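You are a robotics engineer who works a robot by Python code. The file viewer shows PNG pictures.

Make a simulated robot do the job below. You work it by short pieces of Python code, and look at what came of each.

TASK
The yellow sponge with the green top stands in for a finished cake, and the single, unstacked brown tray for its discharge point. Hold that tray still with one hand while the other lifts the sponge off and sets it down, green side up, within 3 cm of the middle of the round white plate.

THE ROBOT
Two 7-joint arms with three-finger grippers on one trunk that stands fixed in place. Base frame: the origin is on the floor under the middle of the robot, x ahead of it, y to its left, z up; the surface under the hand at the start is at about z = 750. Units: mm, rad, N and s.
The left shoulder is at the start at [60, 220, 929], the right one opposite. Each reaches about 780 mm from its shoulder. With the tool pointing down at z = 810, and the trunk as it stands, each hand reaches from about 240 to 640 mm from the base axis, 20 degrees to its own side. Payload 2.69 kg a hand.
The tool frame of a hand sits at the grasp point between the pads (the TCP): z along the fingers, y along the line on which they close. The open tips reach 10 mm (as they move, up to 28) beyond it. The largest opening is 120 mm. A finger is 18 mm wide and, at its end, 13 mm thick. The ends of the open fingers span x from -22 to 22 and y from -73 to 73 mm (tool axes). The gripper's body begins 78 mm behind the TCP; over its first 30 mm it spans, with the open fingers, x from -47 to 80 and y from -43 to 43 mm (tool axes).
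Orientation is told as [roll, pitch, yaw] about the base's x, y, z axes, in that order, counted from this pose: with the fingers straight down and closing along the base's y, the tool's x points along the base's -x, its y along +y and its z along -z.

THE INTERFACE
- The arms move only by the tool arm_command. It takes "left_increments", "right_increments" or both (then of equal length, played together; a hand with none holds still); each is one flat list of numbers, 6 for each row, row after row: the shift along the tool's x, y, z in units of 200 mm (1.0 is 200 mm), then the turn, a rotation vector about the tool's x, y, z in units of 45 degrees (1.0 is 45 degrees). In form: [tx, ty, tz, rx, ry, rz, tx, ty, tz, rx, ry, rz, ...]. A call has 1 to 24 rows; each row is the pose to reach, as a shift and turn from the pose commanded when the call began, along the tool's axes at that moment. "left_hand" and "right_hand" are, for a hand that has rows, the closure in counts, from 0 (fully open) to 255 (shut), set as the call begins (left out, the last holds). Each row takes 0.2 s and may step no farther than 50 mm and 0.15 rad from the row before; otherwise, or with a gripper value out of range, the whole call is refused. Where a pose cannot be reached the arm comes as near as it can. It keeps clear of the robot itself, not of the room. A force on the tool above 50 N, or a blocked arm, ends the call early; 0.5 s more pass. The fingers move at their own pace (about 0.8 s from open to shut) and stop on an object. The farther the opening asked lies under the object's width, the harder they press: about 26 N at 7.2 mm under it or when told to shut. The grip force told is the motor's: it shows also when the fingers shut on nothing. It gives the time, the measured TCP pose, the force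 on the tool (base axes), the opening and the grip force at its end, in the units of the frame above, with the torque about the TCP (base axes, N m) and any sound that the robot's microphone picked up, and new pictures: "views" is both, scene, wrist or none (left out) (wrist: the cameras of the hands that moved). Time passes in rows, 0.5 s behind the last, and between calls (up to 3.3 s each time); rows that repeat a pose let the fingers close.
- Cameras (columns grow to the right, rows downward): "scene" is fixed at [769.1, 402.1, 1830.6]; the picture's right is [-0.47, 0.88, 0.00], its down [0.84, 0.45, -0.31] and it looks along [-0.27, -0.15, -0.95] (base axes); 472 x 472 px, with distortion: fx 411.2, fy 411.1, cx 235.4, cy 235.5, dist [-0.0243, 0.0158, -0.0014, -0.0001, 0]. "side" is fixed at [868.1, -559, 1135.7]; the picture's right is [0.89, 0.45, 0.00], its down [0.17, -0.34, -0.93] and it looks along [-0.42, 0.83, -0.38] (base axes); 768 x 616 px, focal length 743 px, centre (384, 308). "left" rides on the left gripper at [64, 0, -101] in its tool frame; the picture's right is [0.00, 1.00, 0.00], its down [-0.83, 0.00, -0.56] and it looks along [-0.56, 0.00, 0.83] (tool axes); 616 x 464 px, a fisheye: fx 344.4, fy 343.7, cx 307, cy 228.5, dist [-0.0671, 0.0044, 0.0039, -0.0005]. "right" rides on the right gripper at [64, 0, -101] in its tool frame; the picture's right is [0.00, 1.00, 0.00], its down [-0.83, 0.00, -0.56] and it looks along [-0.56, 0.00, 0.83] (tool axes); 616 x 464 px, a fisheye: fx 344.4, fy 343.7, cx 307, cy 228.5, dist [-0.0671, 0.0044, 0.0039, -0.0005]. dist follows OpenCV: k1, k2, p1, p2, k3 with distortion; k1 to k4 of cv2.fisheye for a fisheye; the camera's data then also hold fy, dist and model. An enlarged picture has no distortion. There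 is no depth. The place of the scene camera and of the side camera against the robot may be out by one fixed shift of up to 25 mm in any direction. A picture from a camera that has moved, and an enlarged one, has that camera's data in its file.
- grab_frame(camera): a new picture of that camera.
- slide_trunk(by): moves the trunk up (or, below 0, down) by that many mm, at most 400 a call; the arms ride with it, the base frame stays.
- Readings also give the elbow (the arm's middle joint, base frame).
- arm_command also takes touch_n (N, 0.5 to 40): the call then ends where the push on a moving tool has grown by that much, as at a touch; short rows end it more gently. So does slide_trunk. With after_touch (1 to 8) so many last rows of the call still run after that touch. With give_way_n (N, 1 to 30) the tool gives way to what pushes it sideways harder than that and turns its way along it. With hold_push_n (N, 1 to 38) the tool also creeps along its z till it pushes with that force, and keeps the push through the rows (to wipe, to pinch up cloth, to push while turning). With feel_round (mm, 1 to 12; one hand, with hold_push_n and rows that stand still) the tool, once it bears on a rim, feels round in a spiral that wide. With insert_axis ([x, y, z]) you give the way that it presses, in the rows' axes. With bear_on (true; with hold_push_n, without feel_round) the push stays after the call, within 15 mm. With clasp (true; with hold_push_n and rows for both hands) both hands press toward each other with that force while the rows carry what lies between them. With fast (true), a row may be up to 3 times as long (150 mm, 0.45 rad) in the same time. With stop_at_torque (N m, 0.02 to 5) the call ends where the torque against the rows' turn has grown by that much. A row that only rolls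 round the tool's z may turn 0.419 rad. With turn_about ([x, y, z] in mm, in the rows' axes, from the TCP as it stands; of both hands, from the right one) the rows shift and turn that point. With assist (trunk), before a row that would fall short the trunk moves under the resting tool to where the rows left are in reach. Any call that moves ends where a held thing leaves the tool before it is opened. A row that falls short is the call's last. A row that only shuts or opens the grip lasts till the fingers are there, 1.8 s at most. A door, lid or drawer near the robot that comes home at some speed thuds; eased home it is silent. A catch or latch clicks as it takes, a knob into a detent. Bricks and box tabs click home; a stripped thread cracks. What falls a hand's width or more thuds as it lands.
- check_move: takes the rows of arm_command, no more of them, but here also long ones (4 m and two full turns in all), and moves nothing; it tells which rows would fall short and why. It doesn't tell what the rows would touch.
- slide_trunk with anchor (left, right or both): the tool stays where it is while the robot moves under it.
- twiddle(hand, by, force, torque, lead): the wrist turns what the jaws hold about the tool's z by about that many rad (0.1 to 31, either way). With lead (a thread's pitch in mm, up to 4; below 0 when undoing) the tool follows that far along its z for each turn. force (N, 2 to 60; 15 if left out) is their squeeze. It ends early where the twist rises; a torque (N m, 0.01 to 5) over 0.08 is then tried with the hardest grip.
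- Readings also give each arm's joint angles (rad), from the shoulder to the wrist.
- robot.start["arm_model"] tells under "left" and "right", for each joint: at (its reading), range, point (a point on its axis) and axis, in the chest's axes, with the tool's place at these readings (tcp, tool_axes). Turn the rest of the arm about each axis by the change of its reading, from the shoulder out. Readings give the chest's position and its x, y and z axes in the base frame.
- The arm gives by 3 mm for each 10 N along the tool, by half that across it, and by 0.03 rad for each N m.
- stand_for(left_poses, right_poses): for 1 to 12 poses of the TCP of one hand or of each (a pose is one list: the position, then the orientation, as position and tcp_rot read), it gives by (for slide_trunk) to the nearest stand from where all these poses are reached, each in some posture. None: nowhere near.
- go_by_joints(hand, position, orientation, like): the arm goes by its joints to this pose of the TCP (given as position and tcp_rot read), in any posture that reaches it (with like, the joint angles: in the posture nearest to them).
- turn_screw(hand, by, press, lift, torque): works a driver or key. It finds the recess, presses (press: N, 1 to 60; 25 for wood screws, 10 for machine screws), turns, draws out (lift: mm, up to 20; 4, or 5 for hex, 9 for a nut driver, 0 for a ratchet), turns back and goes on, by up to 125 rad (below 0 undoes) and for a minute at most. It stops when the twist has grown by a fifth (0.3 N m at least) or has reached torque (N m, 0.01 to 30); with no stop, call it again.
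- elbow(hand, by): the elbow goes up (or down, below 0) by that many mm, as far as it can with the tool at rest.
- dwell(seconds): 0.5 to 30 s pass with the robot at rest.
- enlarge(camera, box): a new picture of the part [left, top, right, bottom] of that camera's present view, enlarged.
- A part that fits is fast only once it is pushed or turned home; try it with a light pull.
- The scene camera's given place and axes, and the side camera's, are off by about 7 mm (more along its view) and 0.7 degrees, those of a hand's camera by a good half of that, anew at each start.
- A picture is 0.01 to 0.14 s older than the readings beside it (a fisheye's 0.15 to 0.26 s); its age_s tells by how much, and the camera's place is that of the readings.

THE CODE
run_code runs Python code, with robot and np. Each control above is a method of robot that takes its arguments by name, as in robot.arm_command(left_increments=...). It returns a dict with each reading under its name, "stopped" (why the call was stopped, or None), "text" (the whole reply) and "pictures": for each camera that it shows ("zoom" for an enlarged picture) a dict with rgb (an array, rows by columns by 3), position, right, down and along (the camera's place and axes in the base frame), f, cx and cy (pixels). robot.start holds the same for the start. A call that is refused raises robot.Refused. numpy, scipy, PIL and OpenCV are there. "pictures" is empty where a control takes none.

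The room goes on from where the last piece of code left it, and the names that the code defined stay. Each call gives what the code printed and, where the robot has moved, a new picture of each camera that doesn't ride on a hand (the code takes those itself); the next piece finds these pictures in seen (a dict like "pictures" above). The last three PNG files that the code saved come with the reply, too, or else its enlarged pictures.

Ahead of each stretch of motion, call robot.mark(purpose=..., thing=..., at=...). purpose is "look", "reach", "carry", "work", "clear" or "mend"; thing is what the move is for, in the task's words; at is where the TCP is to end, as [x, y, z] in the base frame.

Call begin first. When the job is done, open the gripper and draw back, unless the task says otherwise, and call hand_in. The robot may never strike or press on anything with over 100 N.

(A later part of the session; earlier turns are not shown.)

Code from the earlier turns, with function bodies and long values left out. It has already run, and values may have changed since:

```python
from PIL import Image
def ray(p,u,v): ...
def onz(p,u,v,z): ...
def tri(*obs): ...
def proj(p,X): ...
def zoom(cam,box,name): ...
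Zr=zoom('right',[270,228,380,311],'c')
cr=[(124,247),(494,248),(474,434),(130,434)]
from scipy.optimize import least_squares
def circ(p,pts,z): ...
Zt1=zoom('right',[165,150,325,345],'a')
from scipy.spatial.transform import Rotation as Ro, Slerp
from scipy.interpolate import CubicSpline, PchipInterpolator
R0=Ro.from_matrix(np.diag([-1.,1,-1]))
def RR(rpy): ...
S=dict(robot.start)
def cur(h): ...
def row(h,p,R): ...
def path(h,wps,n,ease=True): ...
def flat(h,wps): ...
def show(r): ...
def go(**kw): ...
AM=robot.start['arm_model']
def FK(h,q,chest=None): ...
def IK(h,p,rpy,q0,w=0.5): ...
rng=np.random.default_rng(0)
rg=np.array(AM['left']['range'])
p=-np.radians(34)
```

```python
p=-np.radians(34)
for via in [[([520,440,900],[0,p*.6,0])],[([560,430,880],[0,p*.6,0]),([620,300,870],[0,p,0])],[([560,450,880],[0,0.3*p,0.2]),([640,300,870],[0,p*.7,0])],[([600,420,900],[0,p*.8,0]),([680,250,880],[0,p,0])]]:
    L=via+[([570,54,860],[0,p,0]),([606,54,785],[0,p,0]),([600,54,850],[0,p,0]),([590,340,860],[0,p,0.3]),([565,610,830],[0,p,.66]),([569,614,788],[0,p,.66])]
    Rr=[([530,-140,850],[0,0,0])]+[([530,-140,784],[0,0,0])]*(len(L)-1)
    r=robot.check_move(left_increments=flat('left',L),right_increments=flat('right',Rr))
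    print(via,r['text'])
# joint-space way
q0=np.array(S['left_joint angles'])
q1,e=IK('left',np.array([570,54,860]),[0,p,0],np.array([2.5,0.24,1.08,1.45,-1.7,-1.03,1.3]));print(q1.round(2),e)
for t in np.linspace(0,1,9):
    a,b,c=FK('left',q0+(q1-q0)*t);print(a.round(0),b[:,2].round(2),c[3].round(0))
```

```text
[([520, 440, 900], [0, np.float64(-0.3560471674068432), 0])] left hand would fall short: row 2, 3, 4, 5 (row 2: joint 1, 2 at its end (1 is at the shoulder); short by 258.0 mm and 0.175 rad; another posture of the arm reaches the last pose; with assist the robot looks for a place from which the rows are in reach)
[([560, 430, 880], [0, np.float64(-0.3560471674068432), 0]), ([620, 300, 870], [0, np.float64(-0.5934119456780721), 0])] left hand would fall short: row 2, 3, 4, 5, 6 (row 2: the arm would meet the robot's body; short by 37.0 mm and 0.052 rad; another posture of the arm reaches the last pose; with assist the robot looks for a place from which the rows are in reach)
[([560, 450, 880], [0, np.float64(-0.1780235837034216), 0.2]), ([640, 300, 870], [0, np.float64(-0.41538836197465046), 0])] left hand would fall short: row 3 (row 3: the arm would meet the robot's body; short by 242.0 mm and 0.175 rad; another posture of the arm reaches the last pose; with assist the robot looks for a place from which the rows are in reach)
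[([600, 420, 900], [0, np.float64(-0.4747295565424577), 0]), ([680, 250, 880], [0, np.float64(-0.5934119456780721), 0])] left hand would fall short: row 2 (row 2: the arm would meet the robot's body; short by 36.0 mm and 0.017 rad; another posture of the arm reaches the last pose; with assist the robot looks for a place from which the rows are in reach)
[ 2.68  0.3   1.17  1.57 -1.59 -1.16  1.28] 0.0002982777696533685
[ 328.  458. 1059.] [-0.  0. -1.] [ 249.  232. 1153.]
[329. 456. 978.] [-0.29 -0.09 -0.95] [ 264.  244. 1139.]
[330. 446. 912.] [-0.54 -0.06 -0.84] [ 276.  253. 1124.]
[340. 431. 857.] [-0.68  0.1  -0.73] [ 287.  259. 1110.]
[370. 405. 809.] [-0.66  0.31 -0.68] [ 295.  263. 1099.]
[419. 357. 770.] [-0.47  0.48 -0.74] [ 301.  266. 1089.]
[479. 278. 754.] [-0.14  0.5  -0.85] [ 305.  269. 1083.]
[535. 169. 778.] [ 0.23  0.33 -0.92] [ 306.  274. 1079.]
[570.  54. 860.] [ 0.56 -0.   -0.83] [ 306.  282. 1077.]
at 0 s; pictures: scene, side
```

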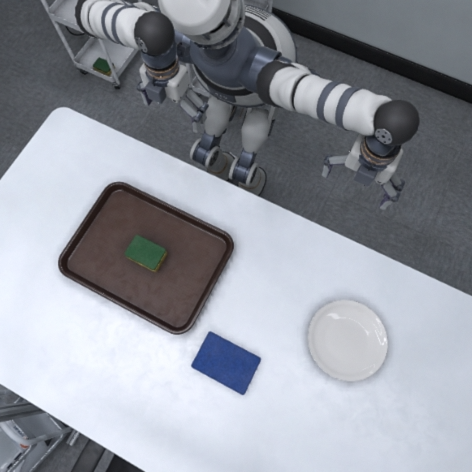

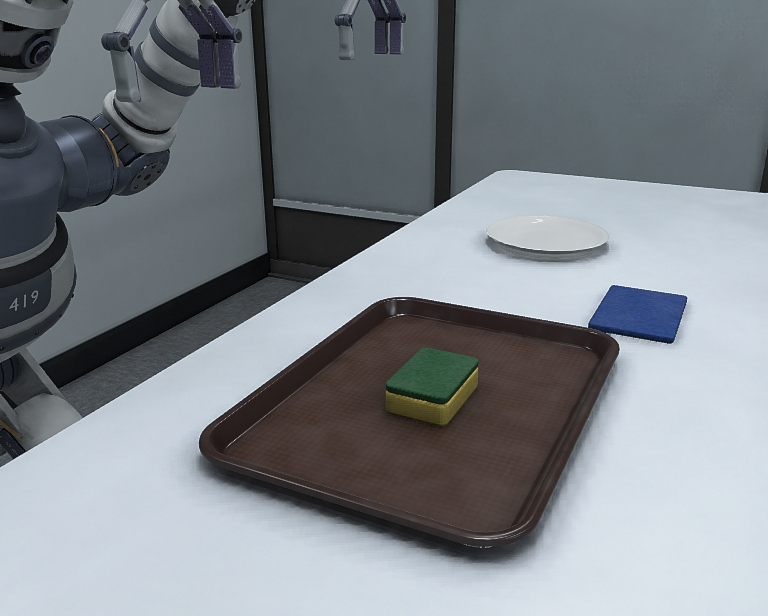

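```python
import io,contextlib
print(robot.check_move(right_increments=flat('right',[([530,-140,850],[0,0,0]),([530,-140,784],[0,0,0])]))['text'])
def q(f,*a,**k):
    with contextlib.redirect_stdout(io.StringIO()): return f(*a,**k)
res=[]
for (x1,y1,z1,k1) in [(560,440,900,.5),(600,420,900,.6),(620,420,880,.7),(620,400,920,.6)]:
  for (x2,y2,z2,k2) in [(650,280,880,.6),(680,280,870,.8),(700,260,870,1),(660,250,850,.7)]:
    W=[([x1,y1,z1],[0,p*k1,0]),([x2,y2,z2],[0,p*k2,0]),([575,54,860],[0,p,0])]
    r=robot.check_move(left_increments=q(path,'left',W,22))
    print((x1,y1,z1,k1),(x2,y2,z2,k2),r['text'][:170])
```

```text
every row is in reach
Traceback (most recent call last):
  File "code11", line 10, in <module>
    r=robot.check_move(left_increments=q(path,'left',W,22))
                                       ~^^^^^^^^^^^^^^^^^^
  File "code11", line 5, in q
    with contextlib.redirect_stdout(io.StringIO()): return f(*a,**k)
                                                           ~^^^^^^^^
  File "code8", line 22, in path
    print(h,'max step',np.linalg.norm(np.diff(pts,axis=0),axis=1).max().round(1),max((rs[i].inv()*rs[i+1]).magnitude() for i in range(n)).round(3))
                                                                                 ^^^^^^^^^^^^^^^^^^^^^^^^^^^^^^^^^^^^^^^^^^^^^^^^^^^^^^^^^^^^^^
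AttributeError: 'float' object has no attribute 'round'
at 0 s; pictures: scene, side
```

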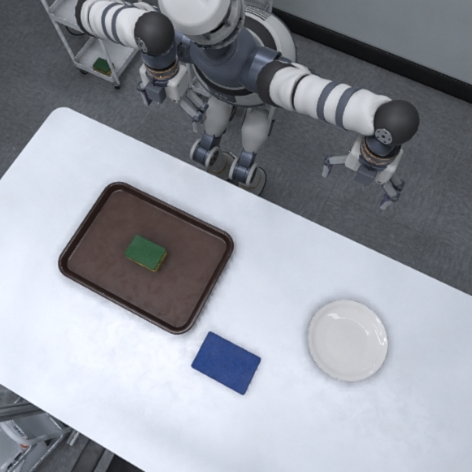

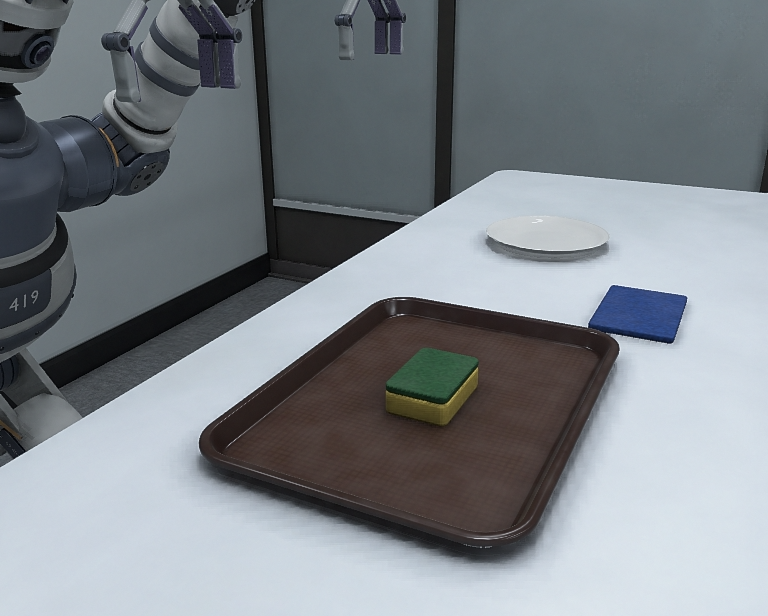

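```python
def path(h,wps,n,ease=True):
    p0,Rc=cur(h)
    Ps=np.array([p0]+[w[0] for w in wps],float);Rs=Ro.concatenate([Rc]+[RR(w[1]) for w in wps])
    seg=np.maximum(np.linalg.norm(np.diff(Ps,axis=0),axis=1),[(Rs[i].inv()*Rs[i+1]).magnitude()*330 for i in range(len(Ps)-1)])+1e-6
    s=np.r_[0,np.cumsum(seg)];s/=s[-1]
    f=PchipInterpolator(s,Ps);g=Slerp(s,Rs)
    t=np.arange(1,n+1)/n
    if ease: t=0.5*t+0.5*(3*t*t-2*t**3)
    t=np.clip(t,0,1)
    pts=np.vstack([p0,f(t)]);rs=Ro.concatenate([Rc,g(t)])
    print(h,'max step',np.linalg.norm(np.diff(pts,axis=0),axis=1).max().round(1),round(max((rs[i].inv()*rs[i+1]).magnitude() for i in range(n)),3))
    return [float(x) for k in t for x in row(h,f(k),g(k))]
for (x1,y1,z1,k1) in [(560,440,900,.5),(600,420,900,.6),(620,420,880,.7),(620,400,920,.6)]:
  for (x2,y2,z2,k2) in [(650,280,880,.6),(680,280,870,.8),(700,260,870,1),(660,250,850,.7)]:
    W=[([x1,y1,z1],[0,p*k1,0]),([x2,y2,z2],[0,p*k2,0]),([575,54,860],[0,p,0])]
    r=robot.check_move(left_increments=q(path,'left',W,22))
    print((x1,y1,z1,k1),(x2,y2,z2,k2),r['text'][:170])
```

```text
(560, 440, 900, 0.5) (650, 280, 880, 0.6) left hand would fall short: row 15, 16, 17, 18, 19, 20, 21, 22 (row 15: the arm would meet the other arm; short by 14.0 mm and 0.017 rad; another posture of the arm reach
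(560, 440, 900, 0.5) (680, 280, 870, 0.8) left hand would fall short: row 15, 16, 17, 18, 19, 20, 21, 22 (row 15: the arm would meet the robot's body; short by 7.0 mm and 0.0 rad; another posture of the arm reach
(560, 440, 900, 0.5) (700, 260, 870, 1) left hand would fall short: row 15, 16, 17, 18, 19, 20, 21, 22 (row 15: the arm would meet the robot's body; short by 14.0 mm and 0.0 rad; another posture of the arm reac
(560, 440, 900, 0.5) (660, 250, 850, 0.7) left hand would fall short: row 15, 16, 17, 18, 19, 20, 21, 22 (row 15: the arm would meet the robot's body; short by 20.0 mm and 0.017 rad; another posture of the arm re
(600, 420, 900, 0.6) (650, 280, 880, 0.6) left hand would fall short: row 15, 16, 17, 18, 19, 20, 21, 22 (row 15: the arm would meet the other arm; short by 16.0 mm and 0.017 rad; another posture of the arm reach
(600, 420, 900, 0.6) (680, 280, 870, 0.8) left hand would fall short: row 15, 16, 17, 18, 19, 20, 21, 22 (row 15: the arm would meet the robot's body; short by 8.0 mm and 0.0 rad; another posture of the arm reach
(600, 420, 900, 0.6) (700, 260, 870, 1) left hand would fall short: row 15, 16, 17, 18, 19, 20, 21, 22 (row 15: the arm would meet the robot's body; short by 13.0 mm and 0.0 rad; another posture of the arm reac
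(600, 420, 900, 0.6) (660, 250, 850, 0.7) left hand would fall short: row 15, 16, 17, 18, 19, 20, 21, 22 (row 15: the arm would meet the robot's body; short by 21.0 mm and 0.017 rad; another posture of the arm re
(620, 420, 880, 0.7) (650, 280, 880, 0.6) left hand would fall short: row 15, 16, 17, 18, 19, 20, 21, 22 (row 15: the arm would meet the robot's body; short by 11.0 mm and 0.017 rad; another posture of the arm re
(620, 420, 880, 0.7) (680, 280, 870, 0.8) left hand would fall short: row 15, 16, 17, 18, 19, 20, 21, 22 (row 15: the arm would meet the robot's body; short by 8.0 mm and 0.0 rad; another posture of the arm reach
(620, 420, 880, 0.7) (700, 260, 870, 1) left hand would fall short: row 15, 16, 17, 18, 19, 20, 21, 22 (row 15: the arm would meet the robot's body; short by 12.0 mm and 0.0 rad; another posture of the arm reac
(620, 420, 880, 0.7) (660, 250, 850, 0.7) left hand would fall short: row 15, 16, 17, 18, 19, 20, 21, 22 (row 15: the arm would meet the robot's body; short by 17.0 mm and 0.0 rad; another posture of the arm reac
(620, 400, 920, 0.6) (650, 280, 880, 0.6) left hand would fall short: row 15, 16, 17, 18, 19, 20, 21, 22 (row 15: the arm would meet the robot's body; short by 17.0 mm and 0.017 rad; another posture of the arm re
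(620, 400, 920, 0.6) (680, 280, 870, 0.8) left hand would fall short: row 15, 16, 17, 18, 19, 20, 21, 22 (row 15: the arm would meet the robot's body; short by 11.0 mm and 0.0 rad; another posture of the arm reac
(620, 400, 920, 0.6) (700, 260, 870, 1) left hand would fall short: row 15, 16, 17, 18, 19, 20, 21, 22 (row 15: the arm would meet the robot's body; short by 15.0 mm and 0.0 rad; another posture of the arm reac
(620, 400, 920, 0.6) (660, 250, 850, 0.7) left hand would fall short: row 15, 16, 17, 18, 19, 20, 21, 22 (row 15: the arm would meet the robot's body; short by 22.0 mm and 0.017 rad; another posture of the arm re
at 0 s; pictures: scene, side
```

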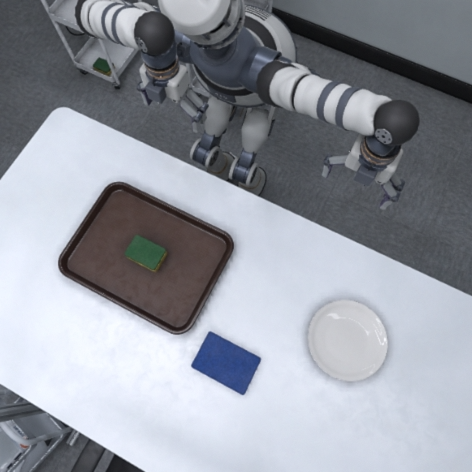

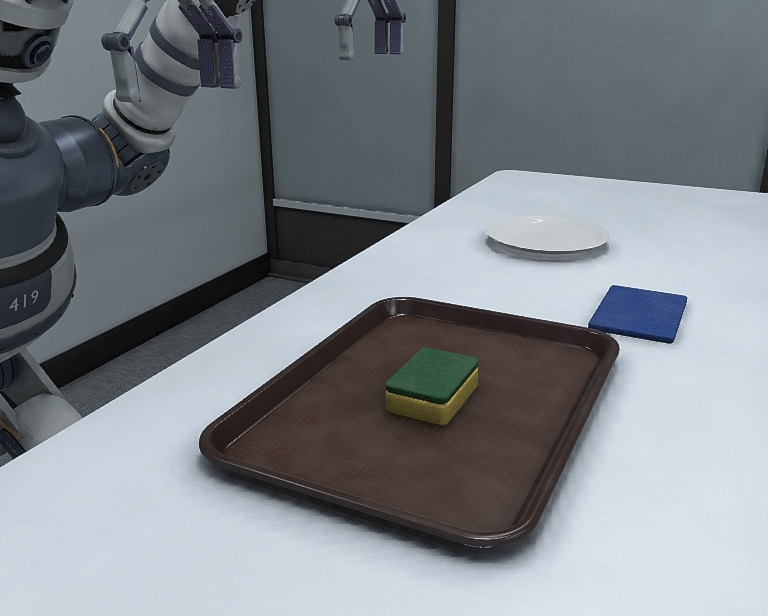

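```python
Rr=q(path,'right',[([530,-140,850],[0,0,0])],12);Rr=Rr+Rr[-6:]*10
for (x1,y1,z1,k1,w1) in [(560,440,900,.5,0),(620,420,880,.7,0),(600,450,870,.7,.4)]:
  for (x2,y2,z2,k2) in [(650,280,880,.6),(680,280,850,.8),(720,280,860,1),(690,250,850,.7),(700,300,840,.8)]:
    W=[([x1,y1,z1],[0,p*k1,w1]),([x2,y2,z2],[0,p*k2,0]),([575,54,860],[0,p,0])]
    r=robot.check_move(left_increments=q(path,'left',W,22),right_increments=Rr)
    print((x1,y1,z1,k1),(x2,y2,z2,k2),r['text'][:170])
```

```text
(560, 440, 900, 0.5) (650, 280, 880, 0.6) left hand would fall short: row 15 (row 15: the arm would meet the robot's body; short by 7.0 mm and 0.0 rad; another posture of the arm reaches the last pose; with assis
(560, 440, 900, 0.5) (680, 280, 850, 0.8) left hand would fall short: row 15 (row 15: the arm would meet the robot's body; short by 10.0 mm and 0.0 rad; another posture of the arm reaches the last pose; with assi
(560, 440, 900, 0.5) (720, 280, 860, 1) left hand would fall short: row 16 (row 16: the arm would meet the robot's body; short by 19.0 mm and 0.0 rad; another posture of the arm reaches the last pose; with assi
(560, 440, 900, 0.5) (690, 250, 850, 0.7) left hand would fall short: row 16 (row 16: the arm would meet the robot's body; short by 15.0 mm and 0.017 rad; another posture of the arm reaches the last pose; with as
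(560, 440, 900, 0.5) (700, 300, 840, 0.8) left hand would fall short: row 16 (row 16: the arm would meet the robot's body; short by 21.0 mm and 0.017 rad; another posture of the arm reaches the last pose; with as
(620, 420, 880, 0.7) (650, 280, 880, 0.6) left hand would fall short: row 16 (row 16: the arm would meet the robot's body; short by 37.0 mm and 0.035 rad; another posture of the arm reaches the last pose; with as
(620, 420, 880, 0.7) (680, 280, 850, 0.8) left hand would fall short: row 15 (row 15: the arm would meet the robot's body; short by 7.0 mm and 0.0 rad; another posture of the arm reaches the last pose; with assis
(620, 420, 880, 0.7) (720, 280, 860, 1) left hand would fall short: row 16 (row 16: the arm would meet the robot's body; short by 18.0 mm and 0.0 rad; another posture of the arm reaches the last pose; with assi
(620, 420, 880, 0.7) (690, 250, 850, 0.7) left hand would fall short: row 16 (row 16: the arm would meet the robot's body; short by 14.0 mm and 0.017 rad; another posture of the arm reaches the last pose; with as
(620, 420, 880, 0.7) (700, 300, 840, 0.8) left hand would fall short: row 16 (row 16: the arm would meet the robot's body; short by 23.0 mm and 0.017 rad; another posture of the arm reaches the last pose; with as
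(600, 450, 870, 0.7) (650, 280, 880, 0.6) left hand would fall short: row 16 (row 16: the arm would meet the robot's body; short by 36.0 mm and 0.035 rad; another posture of the arm reaches the last pose; with as
(600, 450, 870, 0.7) (680, 280, 850, 0.8) left hand would fall short: row 15 (row 15: the arm would meet the robot's body; short by 8.0 mm and 0.0 rad; another posture of the arm reaches the last pose; with assis
(600, 450, 870, 0.7) (720, 280, 860, 1) left hand would fall short: row 16 (row 16: the arm would meet the robot's body; short by 18.0 mm and 0.0 rad; another posture of the arm reaches the last pose; with assi
(600, 450, 870, 0.7) (690, 250, 850, 0.7) left hand would fall short: row 16 (row 16: the arm would meet the robot's body; short by 11.0 mm and 0.017 rad; another posture of the arm reaches the last pose; with as
(600, 450, 870, 0.7) (700, 300, 840, 0.8) left hand would fall short: row 16 (row 16: the arm would meet the robot's body; short by 23.0 mm and 0.017 rad; another posture of the arm reaches the last pose; with as
at 0 s; pictures: scene, side
```

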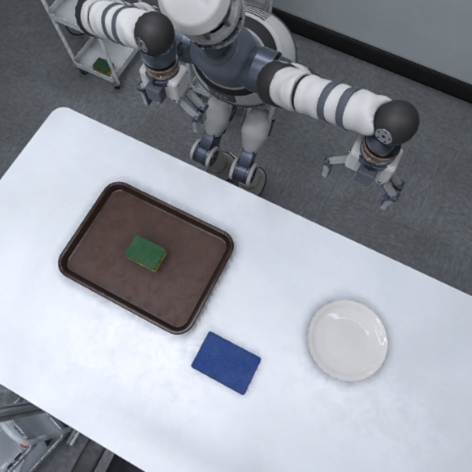

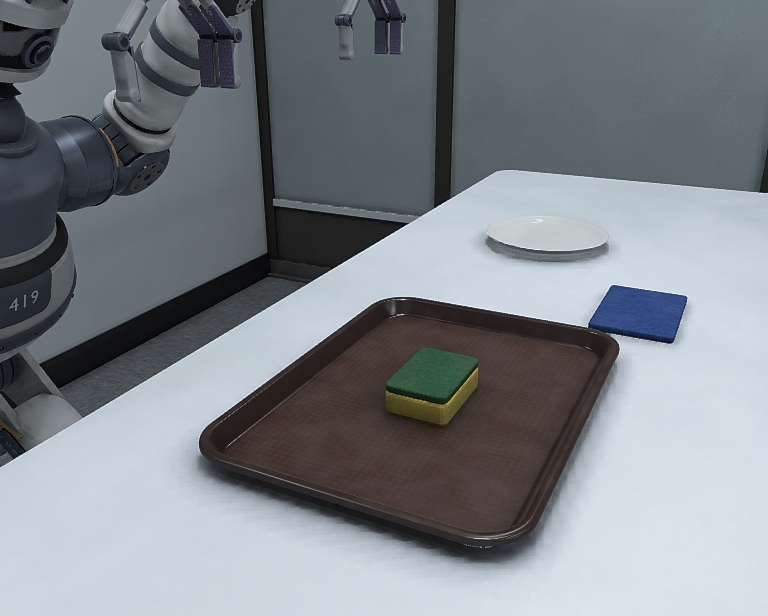

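```python
for P_ in [[545,54,880],[560,54,900],[575,54,880]]:
  for like in [[2.9,-0.1,0.5,1.45,-1.0,-0.5,1.2],[2.75,0.05,0.7,1.45,-1.35,-0.7,1.28],[2.4,0.28,1.23,1.45,-1.8,-1.14,1.27],[2.0,0.3,1.8,1.45,-2.2,-1.5,1.1]]:
    q1,e=IK('left',np.array(P_),[0,p,0],np.array(like))
    tr=np.array([FK('left',q0+(q1-q0)*t)[0] for t in np.linspace(0,1,21)])
    print(P_,q1.round(2),round(e,1),tr[tr[:,2].argmin()].round(0))
for (x1,y1,z1,k1,w1,r1) in [(500,400,920,.4,0,0),(520,380,880,.3,0,0),(560,400,880,.3,-.4,0),(600,420,880,.7,0,0)]:
  for (x2,y2,z2,k2,w2) in [(600,230,870,.4,0),(640,230,850,.5,0),(620,200,860,.6,-.5),(700,170,850,1,0),(650,290,840,.45,0)]:
    W=[([x1,y1,z1],[0,p*k1,w1]),([x2,y2,z2],[0,p*k2,w2]),([575,54,850],[0,p,0])]
    Rr=q(path,'right',[([530,-140,850],[0,0,0])],12);Rr=Rr+Rr[-6:]*12
    r=robot.check_move(left_increments=q(path,'left',W,24),right_increments=Rr)
    print((x1,y1,z1,k1,w1),(x2,y2,z2,k2,w2),r['text'][:130])
```

```text
[545, 54, 880] [ 2.95  0.22  0.92  1.66 -1.33 -0.97  1.28] 0.0 [481. 292. 798.]
[545, 54, 880] [ 2.95  0.22  0.92  1.66 -1.33 -0.97  1.28] 0.0 [481. 292. 798.]
[545, 54, 880] [ 2.63  0.36  1.34  1.66 -1.66 -1.33  1.31] 0.0 [450. 259. 752.]
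[545, 54, 880] [ 2.19  0.34  1.92  1.66 -2.04 -1.76  1.19] 0.0 [403. 227. 715.]
[560, 54, 900] [ 2.95  0.2   0.92  1.55 -1.26 -1.    1.18] 0.0 [496. 284. 813.]
[560, 54, 900] [ 2.95  0.2   0.92  1.55 -1.26 -1.    1.18] 0.0 [496. 284. 813.]
[560, 54, 900] [ 2.64  0.34  1.36  1.55 -1.62 -1.34  1.23] 0.0 [444. 285. 765.]
[560, 54, 900] [ 2.23  0.3   1.93  1.55 -2.03 -1.75  1.12] 0.0 [424. 219. 729.]
[575, 54, 880] [ 2.95  0.13  0.81  1.51 -1.2  -0.89  1.15] 0.0 [513. 293. 813.]
[575, 54, 880] [ 2.94  0.14  0.82  1.51 -1.21 -0.89  1.15] 0.0 [513. 293. 812.]
[575, 54, 880] [ 2.59  0.32  1.34  1.51 -1.66 -1.3   1.22] 0.0 [478. 255. 753.]
[575, 54, 880] [ 2.19  0.3   1.91  1.51 -2.06 -1.7   1.1 ] 0.0 [431. 222. 715.]
(500, 400, 920, 0.4, 0) (600, 230, 870, 0.4, 0) left hand would fall short: row 15, 19, 20, 21, 22, 23, 24 (row 15: the arm would meet the robot's body; short by 29.0 mm and 0.0 
(500, 400, 920, 0.4, 0) (640, 230, 850, 0.5, 0) left hand would fall short: row 16 (row 16: the arm would meet the robot's body; short by 14.0 mm and 0.0 rad; another posture of 
(500, 400, 920, 0.4, 0) (620, 200, 860, 0.6, -0.5) left hand would fall short: row 16 (row 16: the arm would meet the robot's body; short by 29.0 mm and 0.07 rad; another posture of
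(500, 400, 920, 0.4, 0) (700, 170, 850, 1, 0) left hand would fall short: row 15 (row 15: the arm would meet the robot's body; short by 21.0 mm and 0.017 rad; another posture o
(500, 400, 920, 0.4, 0) (650, 290, 840, 0.45, 0) left hand would fall short: row 17 (row 17: the arm would meet the robot's body; short by 22.0 mm and 0.035 rad; another posture o
(520, 380, 880, 0.3, 0) (600, 230, 870, 0.4, 0) left hand would fall short: row 15 (row 15: the arm would meet the robot's body; short by 22.0 mm and 0.0 rad; another posture of 
(520, 380, 880, 0.3, 0) (640, 230, 850, 0.5, 0) left hand would fall short: row 16 (row 16: the arm would meet the robot's body; short by 9.0 mm and 0.0 rad; another posture of t
(520, 380, 880, 0.3, 0) (620, 200, 860, 0.6, -0.5) left hand would fall short: row 16 (row 16: the arm would meet the robot's body; short by 32.0 mm and 0.087 rad; another posture o
(520, 380, 880, 0.3, 0) (700, 170, 850, 1, 0) left hand would fall short: row 16 (row 16: the arm would meet the robot's body; short by 31.0 mm and 0.052 rad; another posture o
(520, 380, 880, 0.3, 0) (650, 290, 840, 0.45, 0) left hand would fall short: row 17 (row 17: the arm would meet the robot's body; short by 21.0 mm and 0.035 rad; another posture o
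(560, 400, 880, 0.3, -0.4) (600, 230, 870, 0.4, 0) left hand would fall short: row 16 (row 16: the arm would meet the robot's body; short by 23.0 mm and 0.052 rad; another posture o
(560, 400, 880, 0.3, -0.4) (640, 230, 850, 0.5, 0) left hand would fall short: row 17 (row 17: the arm would meet the robot's body; short by 27.0 mm and 0.035 rad; another posture o
(560, 400, 880, 0.3, -0.4) (620, 200, 860, 0.6, -0.5) left hand would fall short: row 16 (row 16: the arm would meet the robot's body; short by 6.0 mm and 0.0 rad; another posture of t
(560, 400, 880, 0.3, -0.4) (700, 170, 850, 1, 0) left hand would fall short: row 16 (row 16: the arm would meet the robot's body; short by 15.0 mm and 0.035 rad; another posture o
(560, 400, 880, 0.3, -0.4) (650, 290, 840, 0.45, 0) left hand would fall short: row 17 (row 17: the arm would meet the robot's body; short by 19.0 mm and 0.035 rad; another posture o
(600, 420, 880, 0.7, 0) (600, 230, 870, 0.4, 0) left hand would fall short: row 16 (row 16: the arm would meet the robot's body; short by 28.0 mm and 0.017 rad; another posture o
(600, 420, 880, 0.7, 0) (640, 230, 850, 0.5, 0) left hand would fall short: row 17 (row 17: the arm would meet the robot's body; short by 30.0 mm and 0.0 rad; another posture of 
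(600, 420, 880, 0.7, 0) (620, 200, 860, 0.6, -0.5) left hand would fall short: row 16 (row 16: the arm would meet the robot's body; short by 7.0 mm and 0.017 rad; another posture of
(600, 420, 880, 0.7, 0) (700, 170, 850, 1, 0) left hand would fall short: row 16 (row 16: the arm would meet the robot's body; short by 32.0 mm and 0.017 rad; another posture o
(600, 420, 880, 0.7, 0) (650, 290, 840, 0.45, 0) left hand would fall short: row 17 (row 17: the arm would meet the robot's body; short by 20.0 mm and 0.035 rad; another posture o
at 0 s; pictures: scene, side
```

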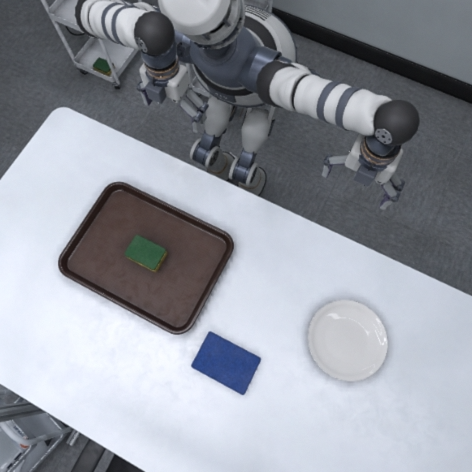

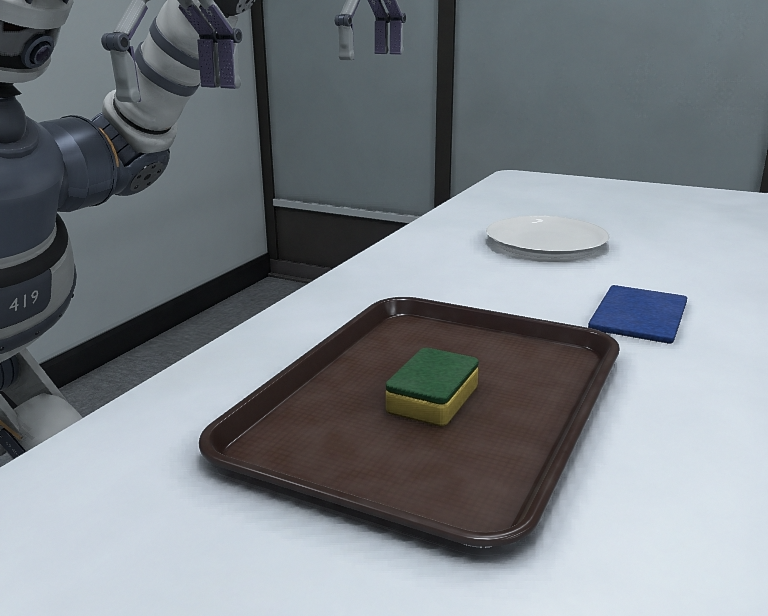

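```python
for V,k in [([600,400,900],.7),([620,330,900],.7),([600,420,920],.5),([640,340,920],.8)]:
    qq=q0.copy()
    for t in np.linspace(0,1,12)[1:]:
        qq,e=IK('left',cur('left')[0]*(1-t)+np.array(V)*t,[0,p*k*t,0],qq)
    print(V,qq.round(2),round(e,1),robot.check_move(left_increments=q(path,'left',[(V,[0,p*k,0])],12))['text'][:100])
    for P_ in [[565,54,880]]:
      for like in [[2.75,0.05,0.7,1.45,-1.35,-0.7,1.28],[2.6,0.2,1.0,1.45,-1.6,-1.0,1.28],[2.4,0.28,1.23,1.45,-1.8,-1.14,1.27]]:
        q1,e=IK('left',np.array(P_),[0,p,0],np.array(like))
        tr=np.array([FK('left',qq+(q1-qq)*t)[0] for t in np.linspace(0,1,21)])
        print('   ',P_,q1.round(2),round(e,1),tr[tr[:,2].argmin()].round(0))
```

```text
[600, 400, 900] [ 2.57 -0.13 -1.36  1.03  1.42 -1.42 -0.89] 0.0 every row is in reach
    [565, 54, 880] [ 2.95  0.16  0.85  1.56 -1.25 -0.91  1.2 ] 0.0 [482. 299. 738.]
    [565, 54, 880] [ 2.78  0.27  1.1   1.56 -1.48 -1.12  1.25] 0.0 [442. 279. 706.]
    [565, 54, 880] [ 2.61  0.34  1.34  1.56 -1.66 -1.31  1.25] 0.0 [408. 256. 683.]
[620, 330, 900] [ 2.55 -0.28 -1.37  1.05  1.44 -1.42 -0.76] 0.0 every row is in reach
    [565, 54, 880] [ 2.95  0.16  0.85  1.56 -1.25 -0.91  1.2 ] 0.0 [482. 284. 736.]
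    [565, 54, 880] [ 2.78  0.27  1.1   1.56 -1.48 -1.12  1.25] 0.0 [441. 265. 703.]
    [565, 54, 880] [ 2.61  0.34  1.34  1.56 -1.66 -1.31  1.25] 0.0 [404. 242. 680.]
[600, 420, 920] [ 2.56  0.1  -1.37  0.57  1.31 -1.59 -0.66] 0.0 every row is in reach
    [565, 54, 880] [ 2.95  0.16  0.85  1.56 -1.25 -0.91  1.2 ] 0.0 [526. 322. 774.]
    [565, 54, 880] [ 2.78  0.27  1.1   1.56 -1.48 -1.12  1.25] 0.0 [490. 306. 735.]
    [565, 54, 880] [ 2.61  0.34  1.34  1.56 -1.66 -1.31  1.25] 0.0 [459. 285. 707.]
[640, 340, 920] [ 2.56 -0.2  -1.37  0.91  1.45 -1.4  -0.7 ] 0.0 every row is in reach
    [565, 54, 880] [ 2.95  0.16  0.85  1.56 -1.25 -0.91  1.2 ] 0.0 [506. 275. 747.]
    [565, 54, 880] [ 2.78  0.27  1.1   1.56 -1.48 -1.12  1.25] 0.0 [464. 272. 711.]
    [565, 54, 880] [ 2.61  0.34  1.34  1.56 -1.66 -1.31  1.25] 0.0 [428. 248. 685.]
at 0 s; pictures: scene, side
```

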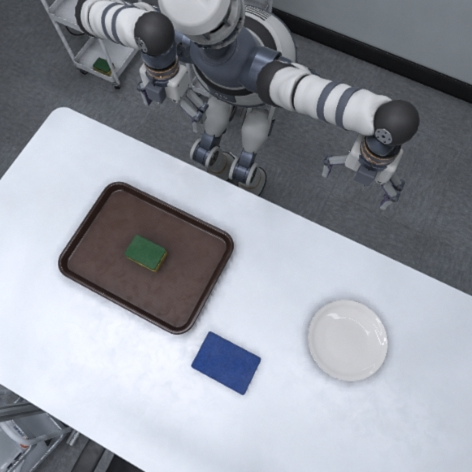

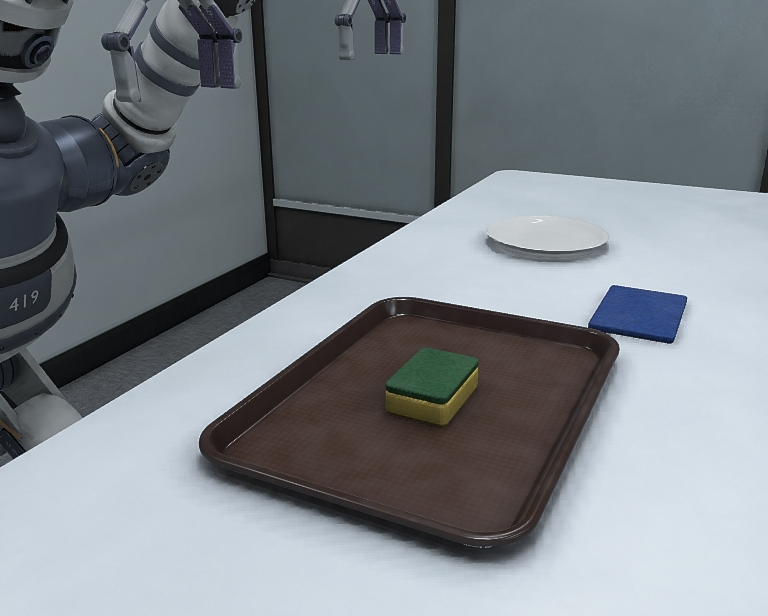

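```python
robot.mark(purpose='reach',thing='brown tray',at=[545,-140,784])
inc=path('right',[([520,-125,900],[0,0,0]),([545,-140,830],[0,0,0])],11)
print(robot.check_move(right_increments=inc)['text'])
r=go(right_increments=inc,right_hand=140,views='wrist')
W1=robot.grab_frame(camera='right')['pictures']['right'];Image.fromarray(W1['rgb']).save('a.png')
Zw=zoom('right',[200,130,420,330],'b')
```

```text
right max step 39.9 0.0
every row is in reach
time_s: 2.7
left_position: [329.7, 455.1, 1057.5]
left_tcp_rot: [-0.001, -0.002, 0.0]
left_contact_force: [-0.2, 0.8, -0.8]
left_moment: [0.01, 0.02, 0.0]
left_gripper_width: 119.8
left_grasp_force: 0.0
left_joint angles: [2.96, -0.059, -1.67, 1.159, 0.785, -1.984, -1.316]
left_elbow: [250.4, 228.0, 1150.0]
right_position: [542.8, -138.0, 828.7]
right_tcp_rot: [0.001, 0.004, 0.002]
right_contact_force: [-1.0, 0.2, -0.1]
right_moment: [0.01, 0.01, 0.0]
right_gripper_width: 53.6
right_grasp_force: 0.1
right_joint angles: [2.409, 0.368, 1.45, 1.115, 1.833, 1.691, -2.398]
right_elbow: [329.5, -298.6, 1011.0]
right joints allow a turn about the tool's z of: [5.76, -0.524]
trunk travel left (down, up): [-301.0, 137.0]
chest position: [42.8, 0.8, 940.0]
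chest axes: [[0.8616, 0.0, -0.5076], [0.0, 1.0, 0.0], [0.5076, 0.0, 0.8616]]
b (616, 616, 3)
at 3 s; pictures: scene, side, a.png, b.png
```

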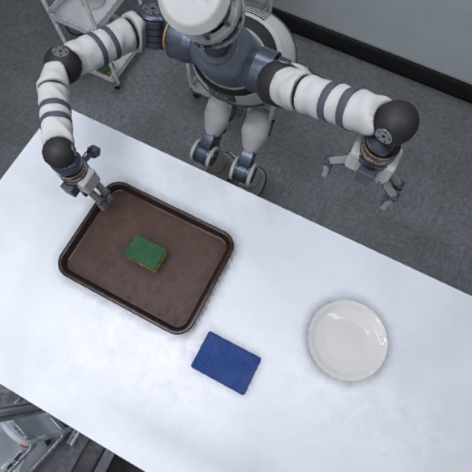

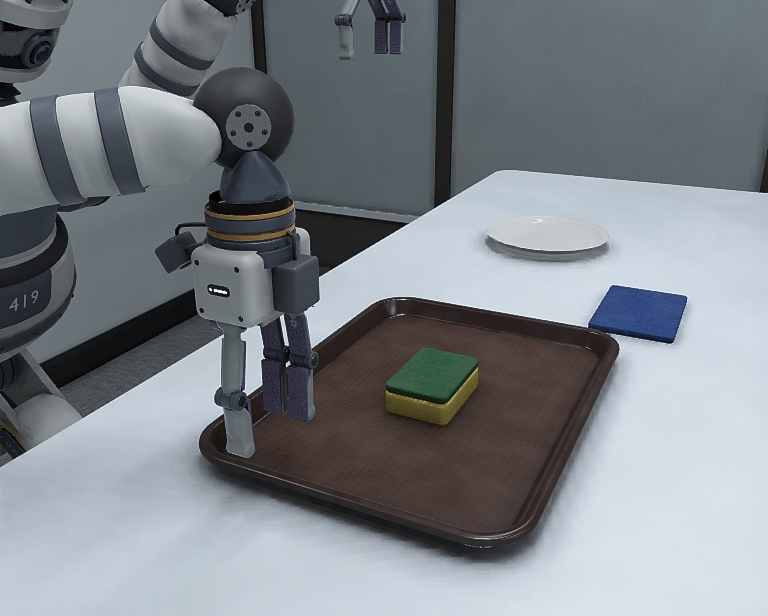

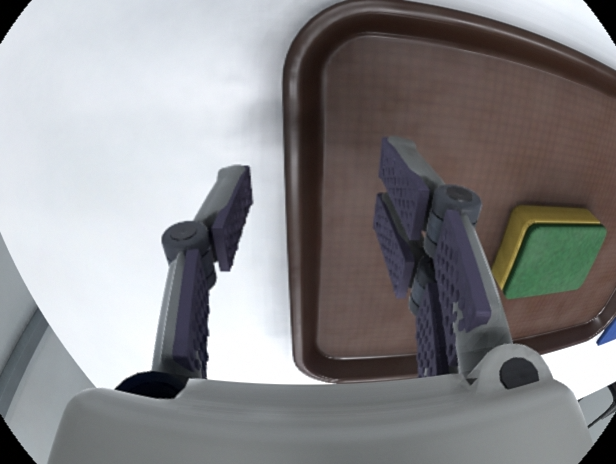

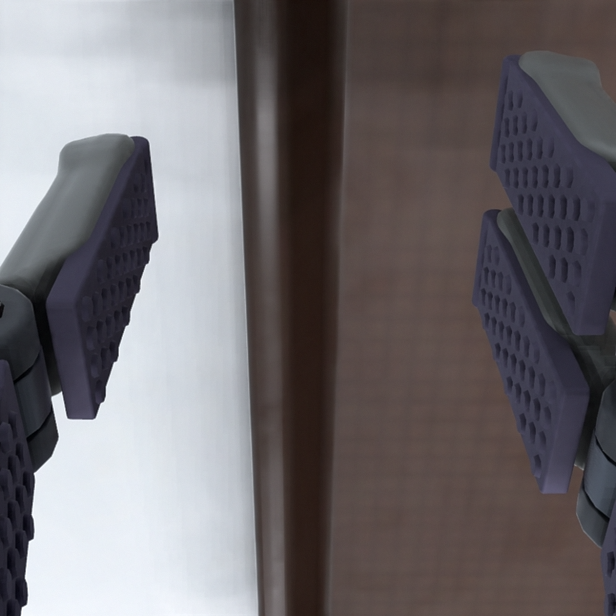

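```python
print('outer',[onz(Zw,u,v,769).round(1) for u,v in [(235,20),(246,300),(258,600)]])
print('lip inner',[onz(Zw,u,v,771).round(1) for u,v in [(280,20),(280,300),(286,600)]])
print('floor',[onz(Zw,u,v,753).round(1) for u,v in [(347,20),(337,300),(329,600)]])
# finger tips: inner-face tip corners
for (u,v,y) in [(150,138,-138-26.8),(158,238,-138-26.8),(503,58,-138+26.8),(490,168,-138+26.8),(483,213,-138+26.8),(473,302,-138+26.8)]:
    o,d=ray(Zw,u,v);print((o+d*(y-o[1])/d[1]).round(1))
Zw2=zoom('right',[480,190,616,310],'a')
Zw3=zoom('right',[270,0,420,110],'b')
Zd2=zoom('side',[195,360,345,480],'c')
```

```text
outer [array([ 527.5, -150.7,  769. ]), array([ 588.2, -150.3,  769. ]), array([ 689.5, -149.6,  769. ])]
lip inner [array([ 526.9, -142.5,  771. ]), array([ 586.9, -142.8,  771. ]), array([ 686.9, -141.7,  771. ])]
floor [array([ 532. , -129.5,  753. ]), array([ 598.7, -129.5,  753. ]), array([ 709.9, -128.7,  753. ])]
[ 542.6 -164.8  787.4]
[ 561.7 -164.8  788.8]
[ 520.4 -111.2  811.4]
[ 536.3 -111.2  812.5]
[ 544.  -111.2  812. ]
[ 559.2 -111.2  813.4]
a (616, 616, 3)
b (616, 616, 3)
c (616, 768, 3)
at 3 s; pictures: a.png, b.png, c.png
```

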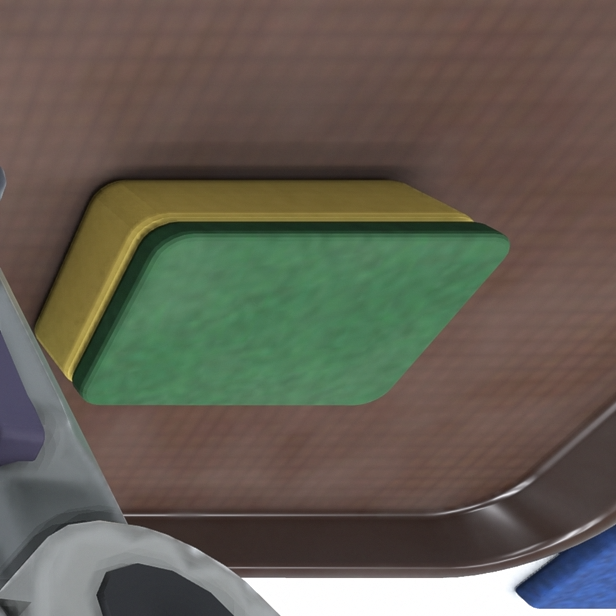

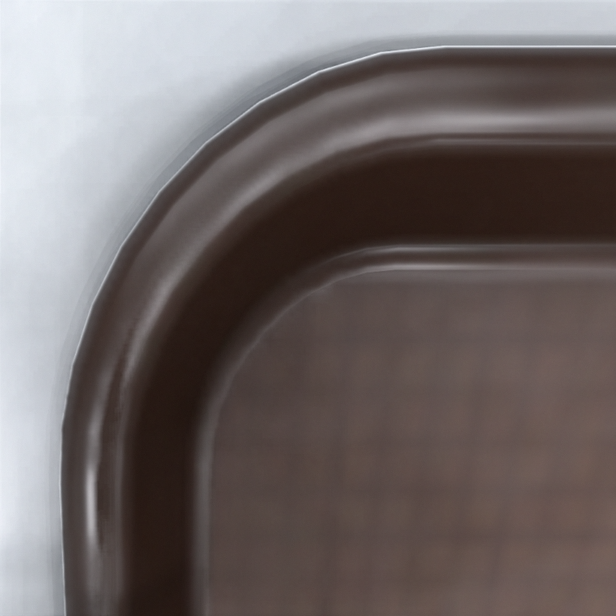

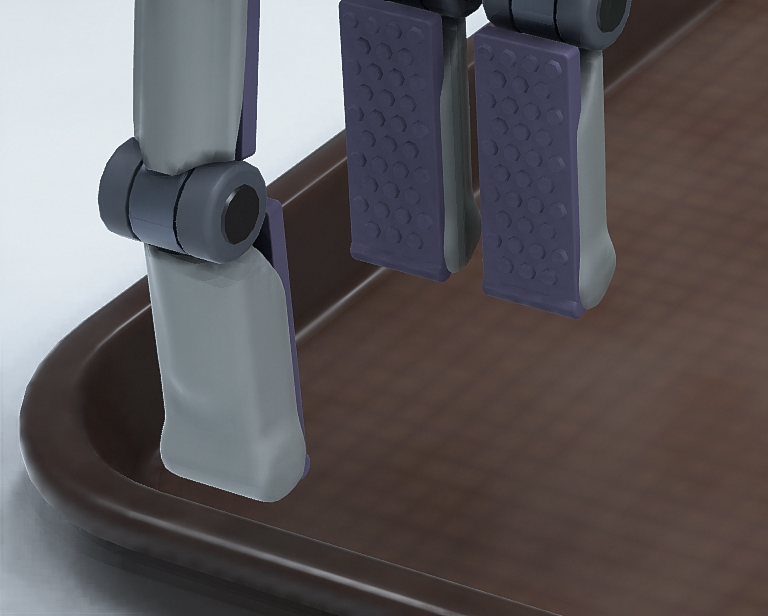

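```python
cw=[(168,234),(522,235),(376,405),(78,405)]
for a,b in zip(cr,cw): print(tri((Zr,*a),(Zw2,*b)))
for z in [750,753,756,760,765,768,771,775]:
    print(z,'near outer',onz(Zw3,500,46,z).round(1),onz(Zt1,240,94,z).round(1),'far floor edge',onz(Zw2,200,515,z).round(1),onz(Zt1,450,512,z).round(1),'far outer',onz(Zw2,350,577,z).round(1),onz(Zt1,590,556,z).round(1))
for z in [750,753,756]:
    print(z,'sponge bottom near',onz(Zw2,250,180,z).round(1),onz(Zr,300,180,z).round(1))
```

```text
(array([579.3,   6.2, 781.5]), [0.1, 0.1])
(array([580. , 101.2, 780.3]), [0.1, 0.1])
(array([644.1, 101.5, 781.3]), [0.4, 0.4])
(array([643.7,   6.7, 782.3]), [0.6, 0.6])
750 near outer [458.6 -94.5 750. ] [466.7 -95.1 750. ] far floor edge [746.1 117.1 750. ] [745.9  -7.5 750. ] far outer [794.  211.4 750. ] [786.7  80.6 750. ]
753 near outer [459.  -95.2 753. ] [465.3 -94.2 753. ] far floor edge [741.7 112.9 753. ] [742.4  -7.3 753. ] far outer [788.8 205.6 753. ] [782.9  80.2 753. ]
756 near outer [459.3 -96.  756. ] [463.9 -93.3 756. ] far floor edge [737.3 108.6 756. ] [738.9  -7.  756. ] far outer [783.6 199.8 756. ] [779.1  79.8 756. ]
760 near outer [459.8 -97.  760. ] [462.  -92.1 760. ] far floor edge [731.5 103.  760. ] [734.3  -6.7 760. ] far outer [776.7 192.  760. ] [774.   79.2 760. ]
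765 near outer [460.4 -98.2 765. ] [459.7 -90.6 765. ] far floor edge [724.2  95.9 765. ] [728.5  -6.3 765. ] far outer [768.1 182.4 765. ] [767.7  78.5 765. ]
768 near outer [460.8 -99.  768. ] [458.3 -89.7 768. ] far floor edge [719.8  91.7 768. ] [725.  -6. 768.] far outer [763.  176.6 768. ] [763.9  78.1 768. ]
771 near outer [461.2 -99.7 771. ] [456.9 -88.8 771. ] far floor edge [715.4  87.4 771. ] [721.5  -5.8 771. ] far outer [757.8 170.8 771. ] [760.2  77.7 771. ]
775 near outer [ 461.7 -100.7  775. ] [455.  -87.6 775. ] far floor edge [709.6  81.8 775. ] [716.9  -5.5 775. ] far outer [750.9 163.1 775. ] [755.1  77.2 775. ]
750 sponge bottom near [580.6  52.9 750. ] [581.1  52.7 750. ]
753 sponge bottom near [578.9  49.7 753. ] [578.8  52.5 753. ]
756 sponge bottom near [577.3  46.5 756. ] [576.6  52.3 756. ]
at 3 s; pictures: none, as the robot has not moved
```

```python
robot.mark(purpose='reach',thing='brown tray',at=[545,-142,784])
r=go(right_increments=path('right',[([544,-142,783.5],[0,0,0])],4))
if r['stopped'] is None and abs(r['right_contact_force'][2])<5:
    robot.mark(purpose='work',thing='brown tray (hold it still)',at=[545,-142,784])
    r=go(right_increments=[0]*6,right_hand=228)
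W2=robot.grab_frame(camera='right')['pictures']['right'];Image.fromarray(W2['rgb']).save('a.png')
Zd3=zoom('side',[185,400,335,520],'b')
```

```text
right max step 13.5 0.001
time_s: 4.0
left_position: [329.7, 455.2, 1057.4]
left_tcp_rot: [-0.001, 0.0, 0.0]
left_contact_force: [-1.1, 0.0, 0.5]
left_moment: [-0.01, 0.02, -0.03]
left_gripper_width: 119.8
left_grasp_force: 0.1
left_joint angles: [2.96, -0.059, -1.67, 1.159, 0.785, -1.984, -1.316]
left_elbow: [250.4, 228.0, 1150.0]
right_position: [544.9, -143.3, 785.3]
right_tcp_rot: [0.001, 0.002, 0.001]
right_contact_force: [-0.2, 0.0, -0.7]
right_moment: [-0.01, -0.01, 0.0]
right_gripper_width: 53.6
right_grasp_force: 0.1
right_joint angles: [2.34, 0.405, 1.422, 1.18, 1.794, 1.607, -2.381]
right_elbow: [333.1, -307.2, 989.6]
right joints allow a turn about the tool's z of: [5.76, -0.524]
trunk travel left (down, up): [-301.0, 137.0]
chest position: [42.8, 0.8, 940.0]
chest axes: [[0.8616, 0.0, -0.5077], [0.0, 1.0, 0.0], [0.5077, 0.0, 0.8616]]
time_s: 5.2
left_position: [329.8, 455.1, 1057.4]
left_tcp_rot: [-0.001, 0.0, 0.0]
left_contact_force: [0.1, -0.3, 0.1]
left_mean force: [-0.07, 0.07, -0.37]
left_moment: [0.01, 0.02, 0.01]
left_gripper_width: 119.8
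left_grasp_force: 0.1
left_joint angles: [2.96, -0.059, -1.67, 1.159, 0.785, -1.984, -1.316]
left_elbow: [250.4, 228.0, 1150.0]
right_position: [544.8, -143.3, 785.0]
right_tcp_rot: [0.0, 0.002, 0.001]
right_contact_force: [0.8, -0.7, 1.5]
right_mean force: [-0.02, -0.35, 0.06]
right_moment: [0.17, 0.12, -0.04]
right_gripper_width: 15.9
right_grasp_force: 10.3
right_joint angles: [2.34, 0.407, 1.422, 1.183, 1.792, 1.606, -2.377]
right_elbow: [331.5, -311.6, 991.2]
right joints allow a turn about the tool's z of: [5.76, -0.524]
trunk travel left (down, up): [-301.0, 137.0]
chest position: [42.9, 0.8, 940.0]
chest axes: [[0.8615, 0.0, -0.5077], [0.0, 1.0, 0.0], [0.5077, 0.0, 0.8615]]
b (616, 768, 3)
at 5 s; pictures: scene, side, a.png, b.png
```

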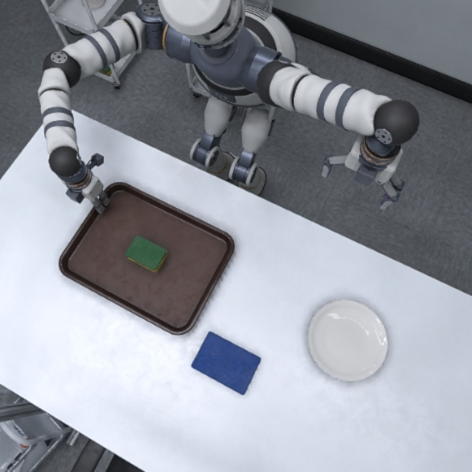

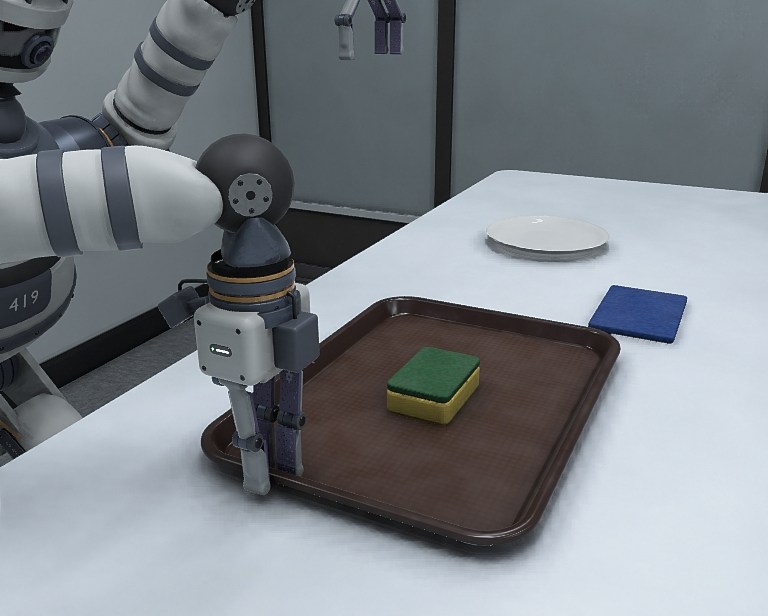

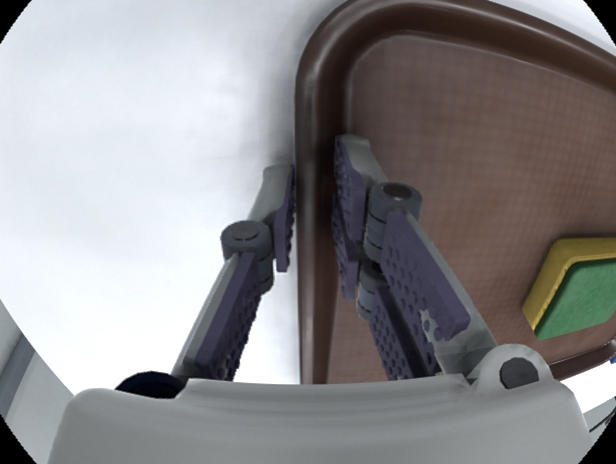

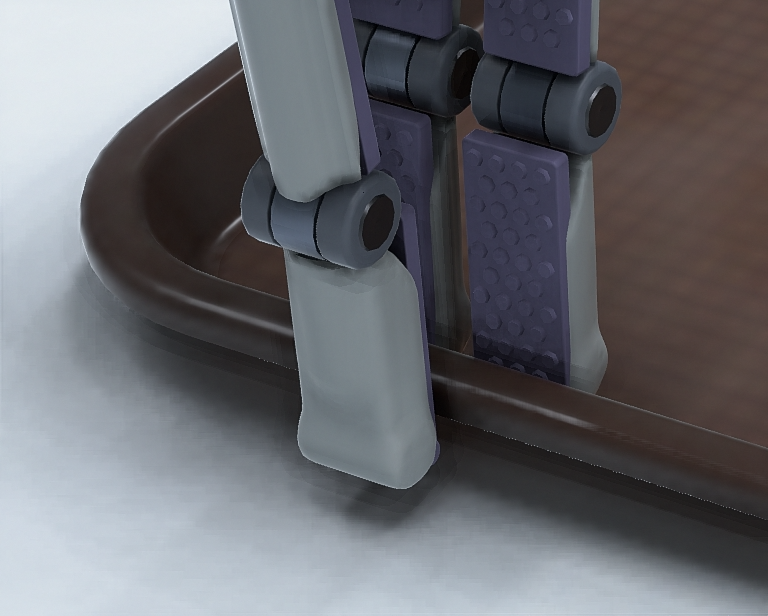

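```python
th=np.radians(33);p=-th
robot.mark(purpose='reach',thing='yellow sponge',at=[607,55,784])
q1,e=IK('left',np.array([570,55,890]),[0,p,0],np.array([2.7,0.2,1.0,1.5,-1.45,-1.0,1.25]));print(q1.round(2),e)
try:
    r=robot.go_by_joints(hand='left',position=[570,55,890],orientation=[0,float(p),0],like=[float(x) for x in q1]);S.update(r);print(r['text'])
    W3=robot.grab_frame(camera='left')['pictures']['left'];Image.fromarray(W3['rgb']).save('a.png')
except robot.Refused as ex: print('refused',ex)
```

```text
[ 2.82  0.25  1.05  1.5  -1.38 -1.1   1.18] 0.0002521943349620455
time_s: 9.5
left_position: [569.9, 54.8, 889.8]
left_tcp_rot: [0.006, -0.577, -0.005]
left_contact_force: [0.4, 0.2, 0.0]
left_moment: [0.0, 0.02, 0.01]
left_gripper_width: 119.8
left_grasp_force: 0.0
left_joint angles: [2.813, 0.25, 1.063, 1.506, -1.396, -1.112, 1.176]
left_elbow: [290.3, 266.6, 1106.1]
right_position: [544.7, -143.3, 785.0]
right_tcp_rot: [0.002, 0.002, -0.001]
right_contact_force: [0.2, 0.4, 0.2]
right_moment: [0.07, -0.02, -0.06]
right_gripper_width: 15.9
right_grasp_force: 9.7
right_joint angles: [2.34, 0.408, 1.422, 1.185, 1.792, 1.604, -2.375]
right_elbow: [331.5, -311.6, 991.2]
trunk travel left (down, up): [-301.0, 137.0]
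chest position: [42.8, 0.8, 940.1]
chest axes: [[0.8616, 0.0, -0.5076], [0.0, 1.0, 0.0], [0.5076, 0.0, 0.8616]]
at 9 s; pictures: scene, side, a.png
```

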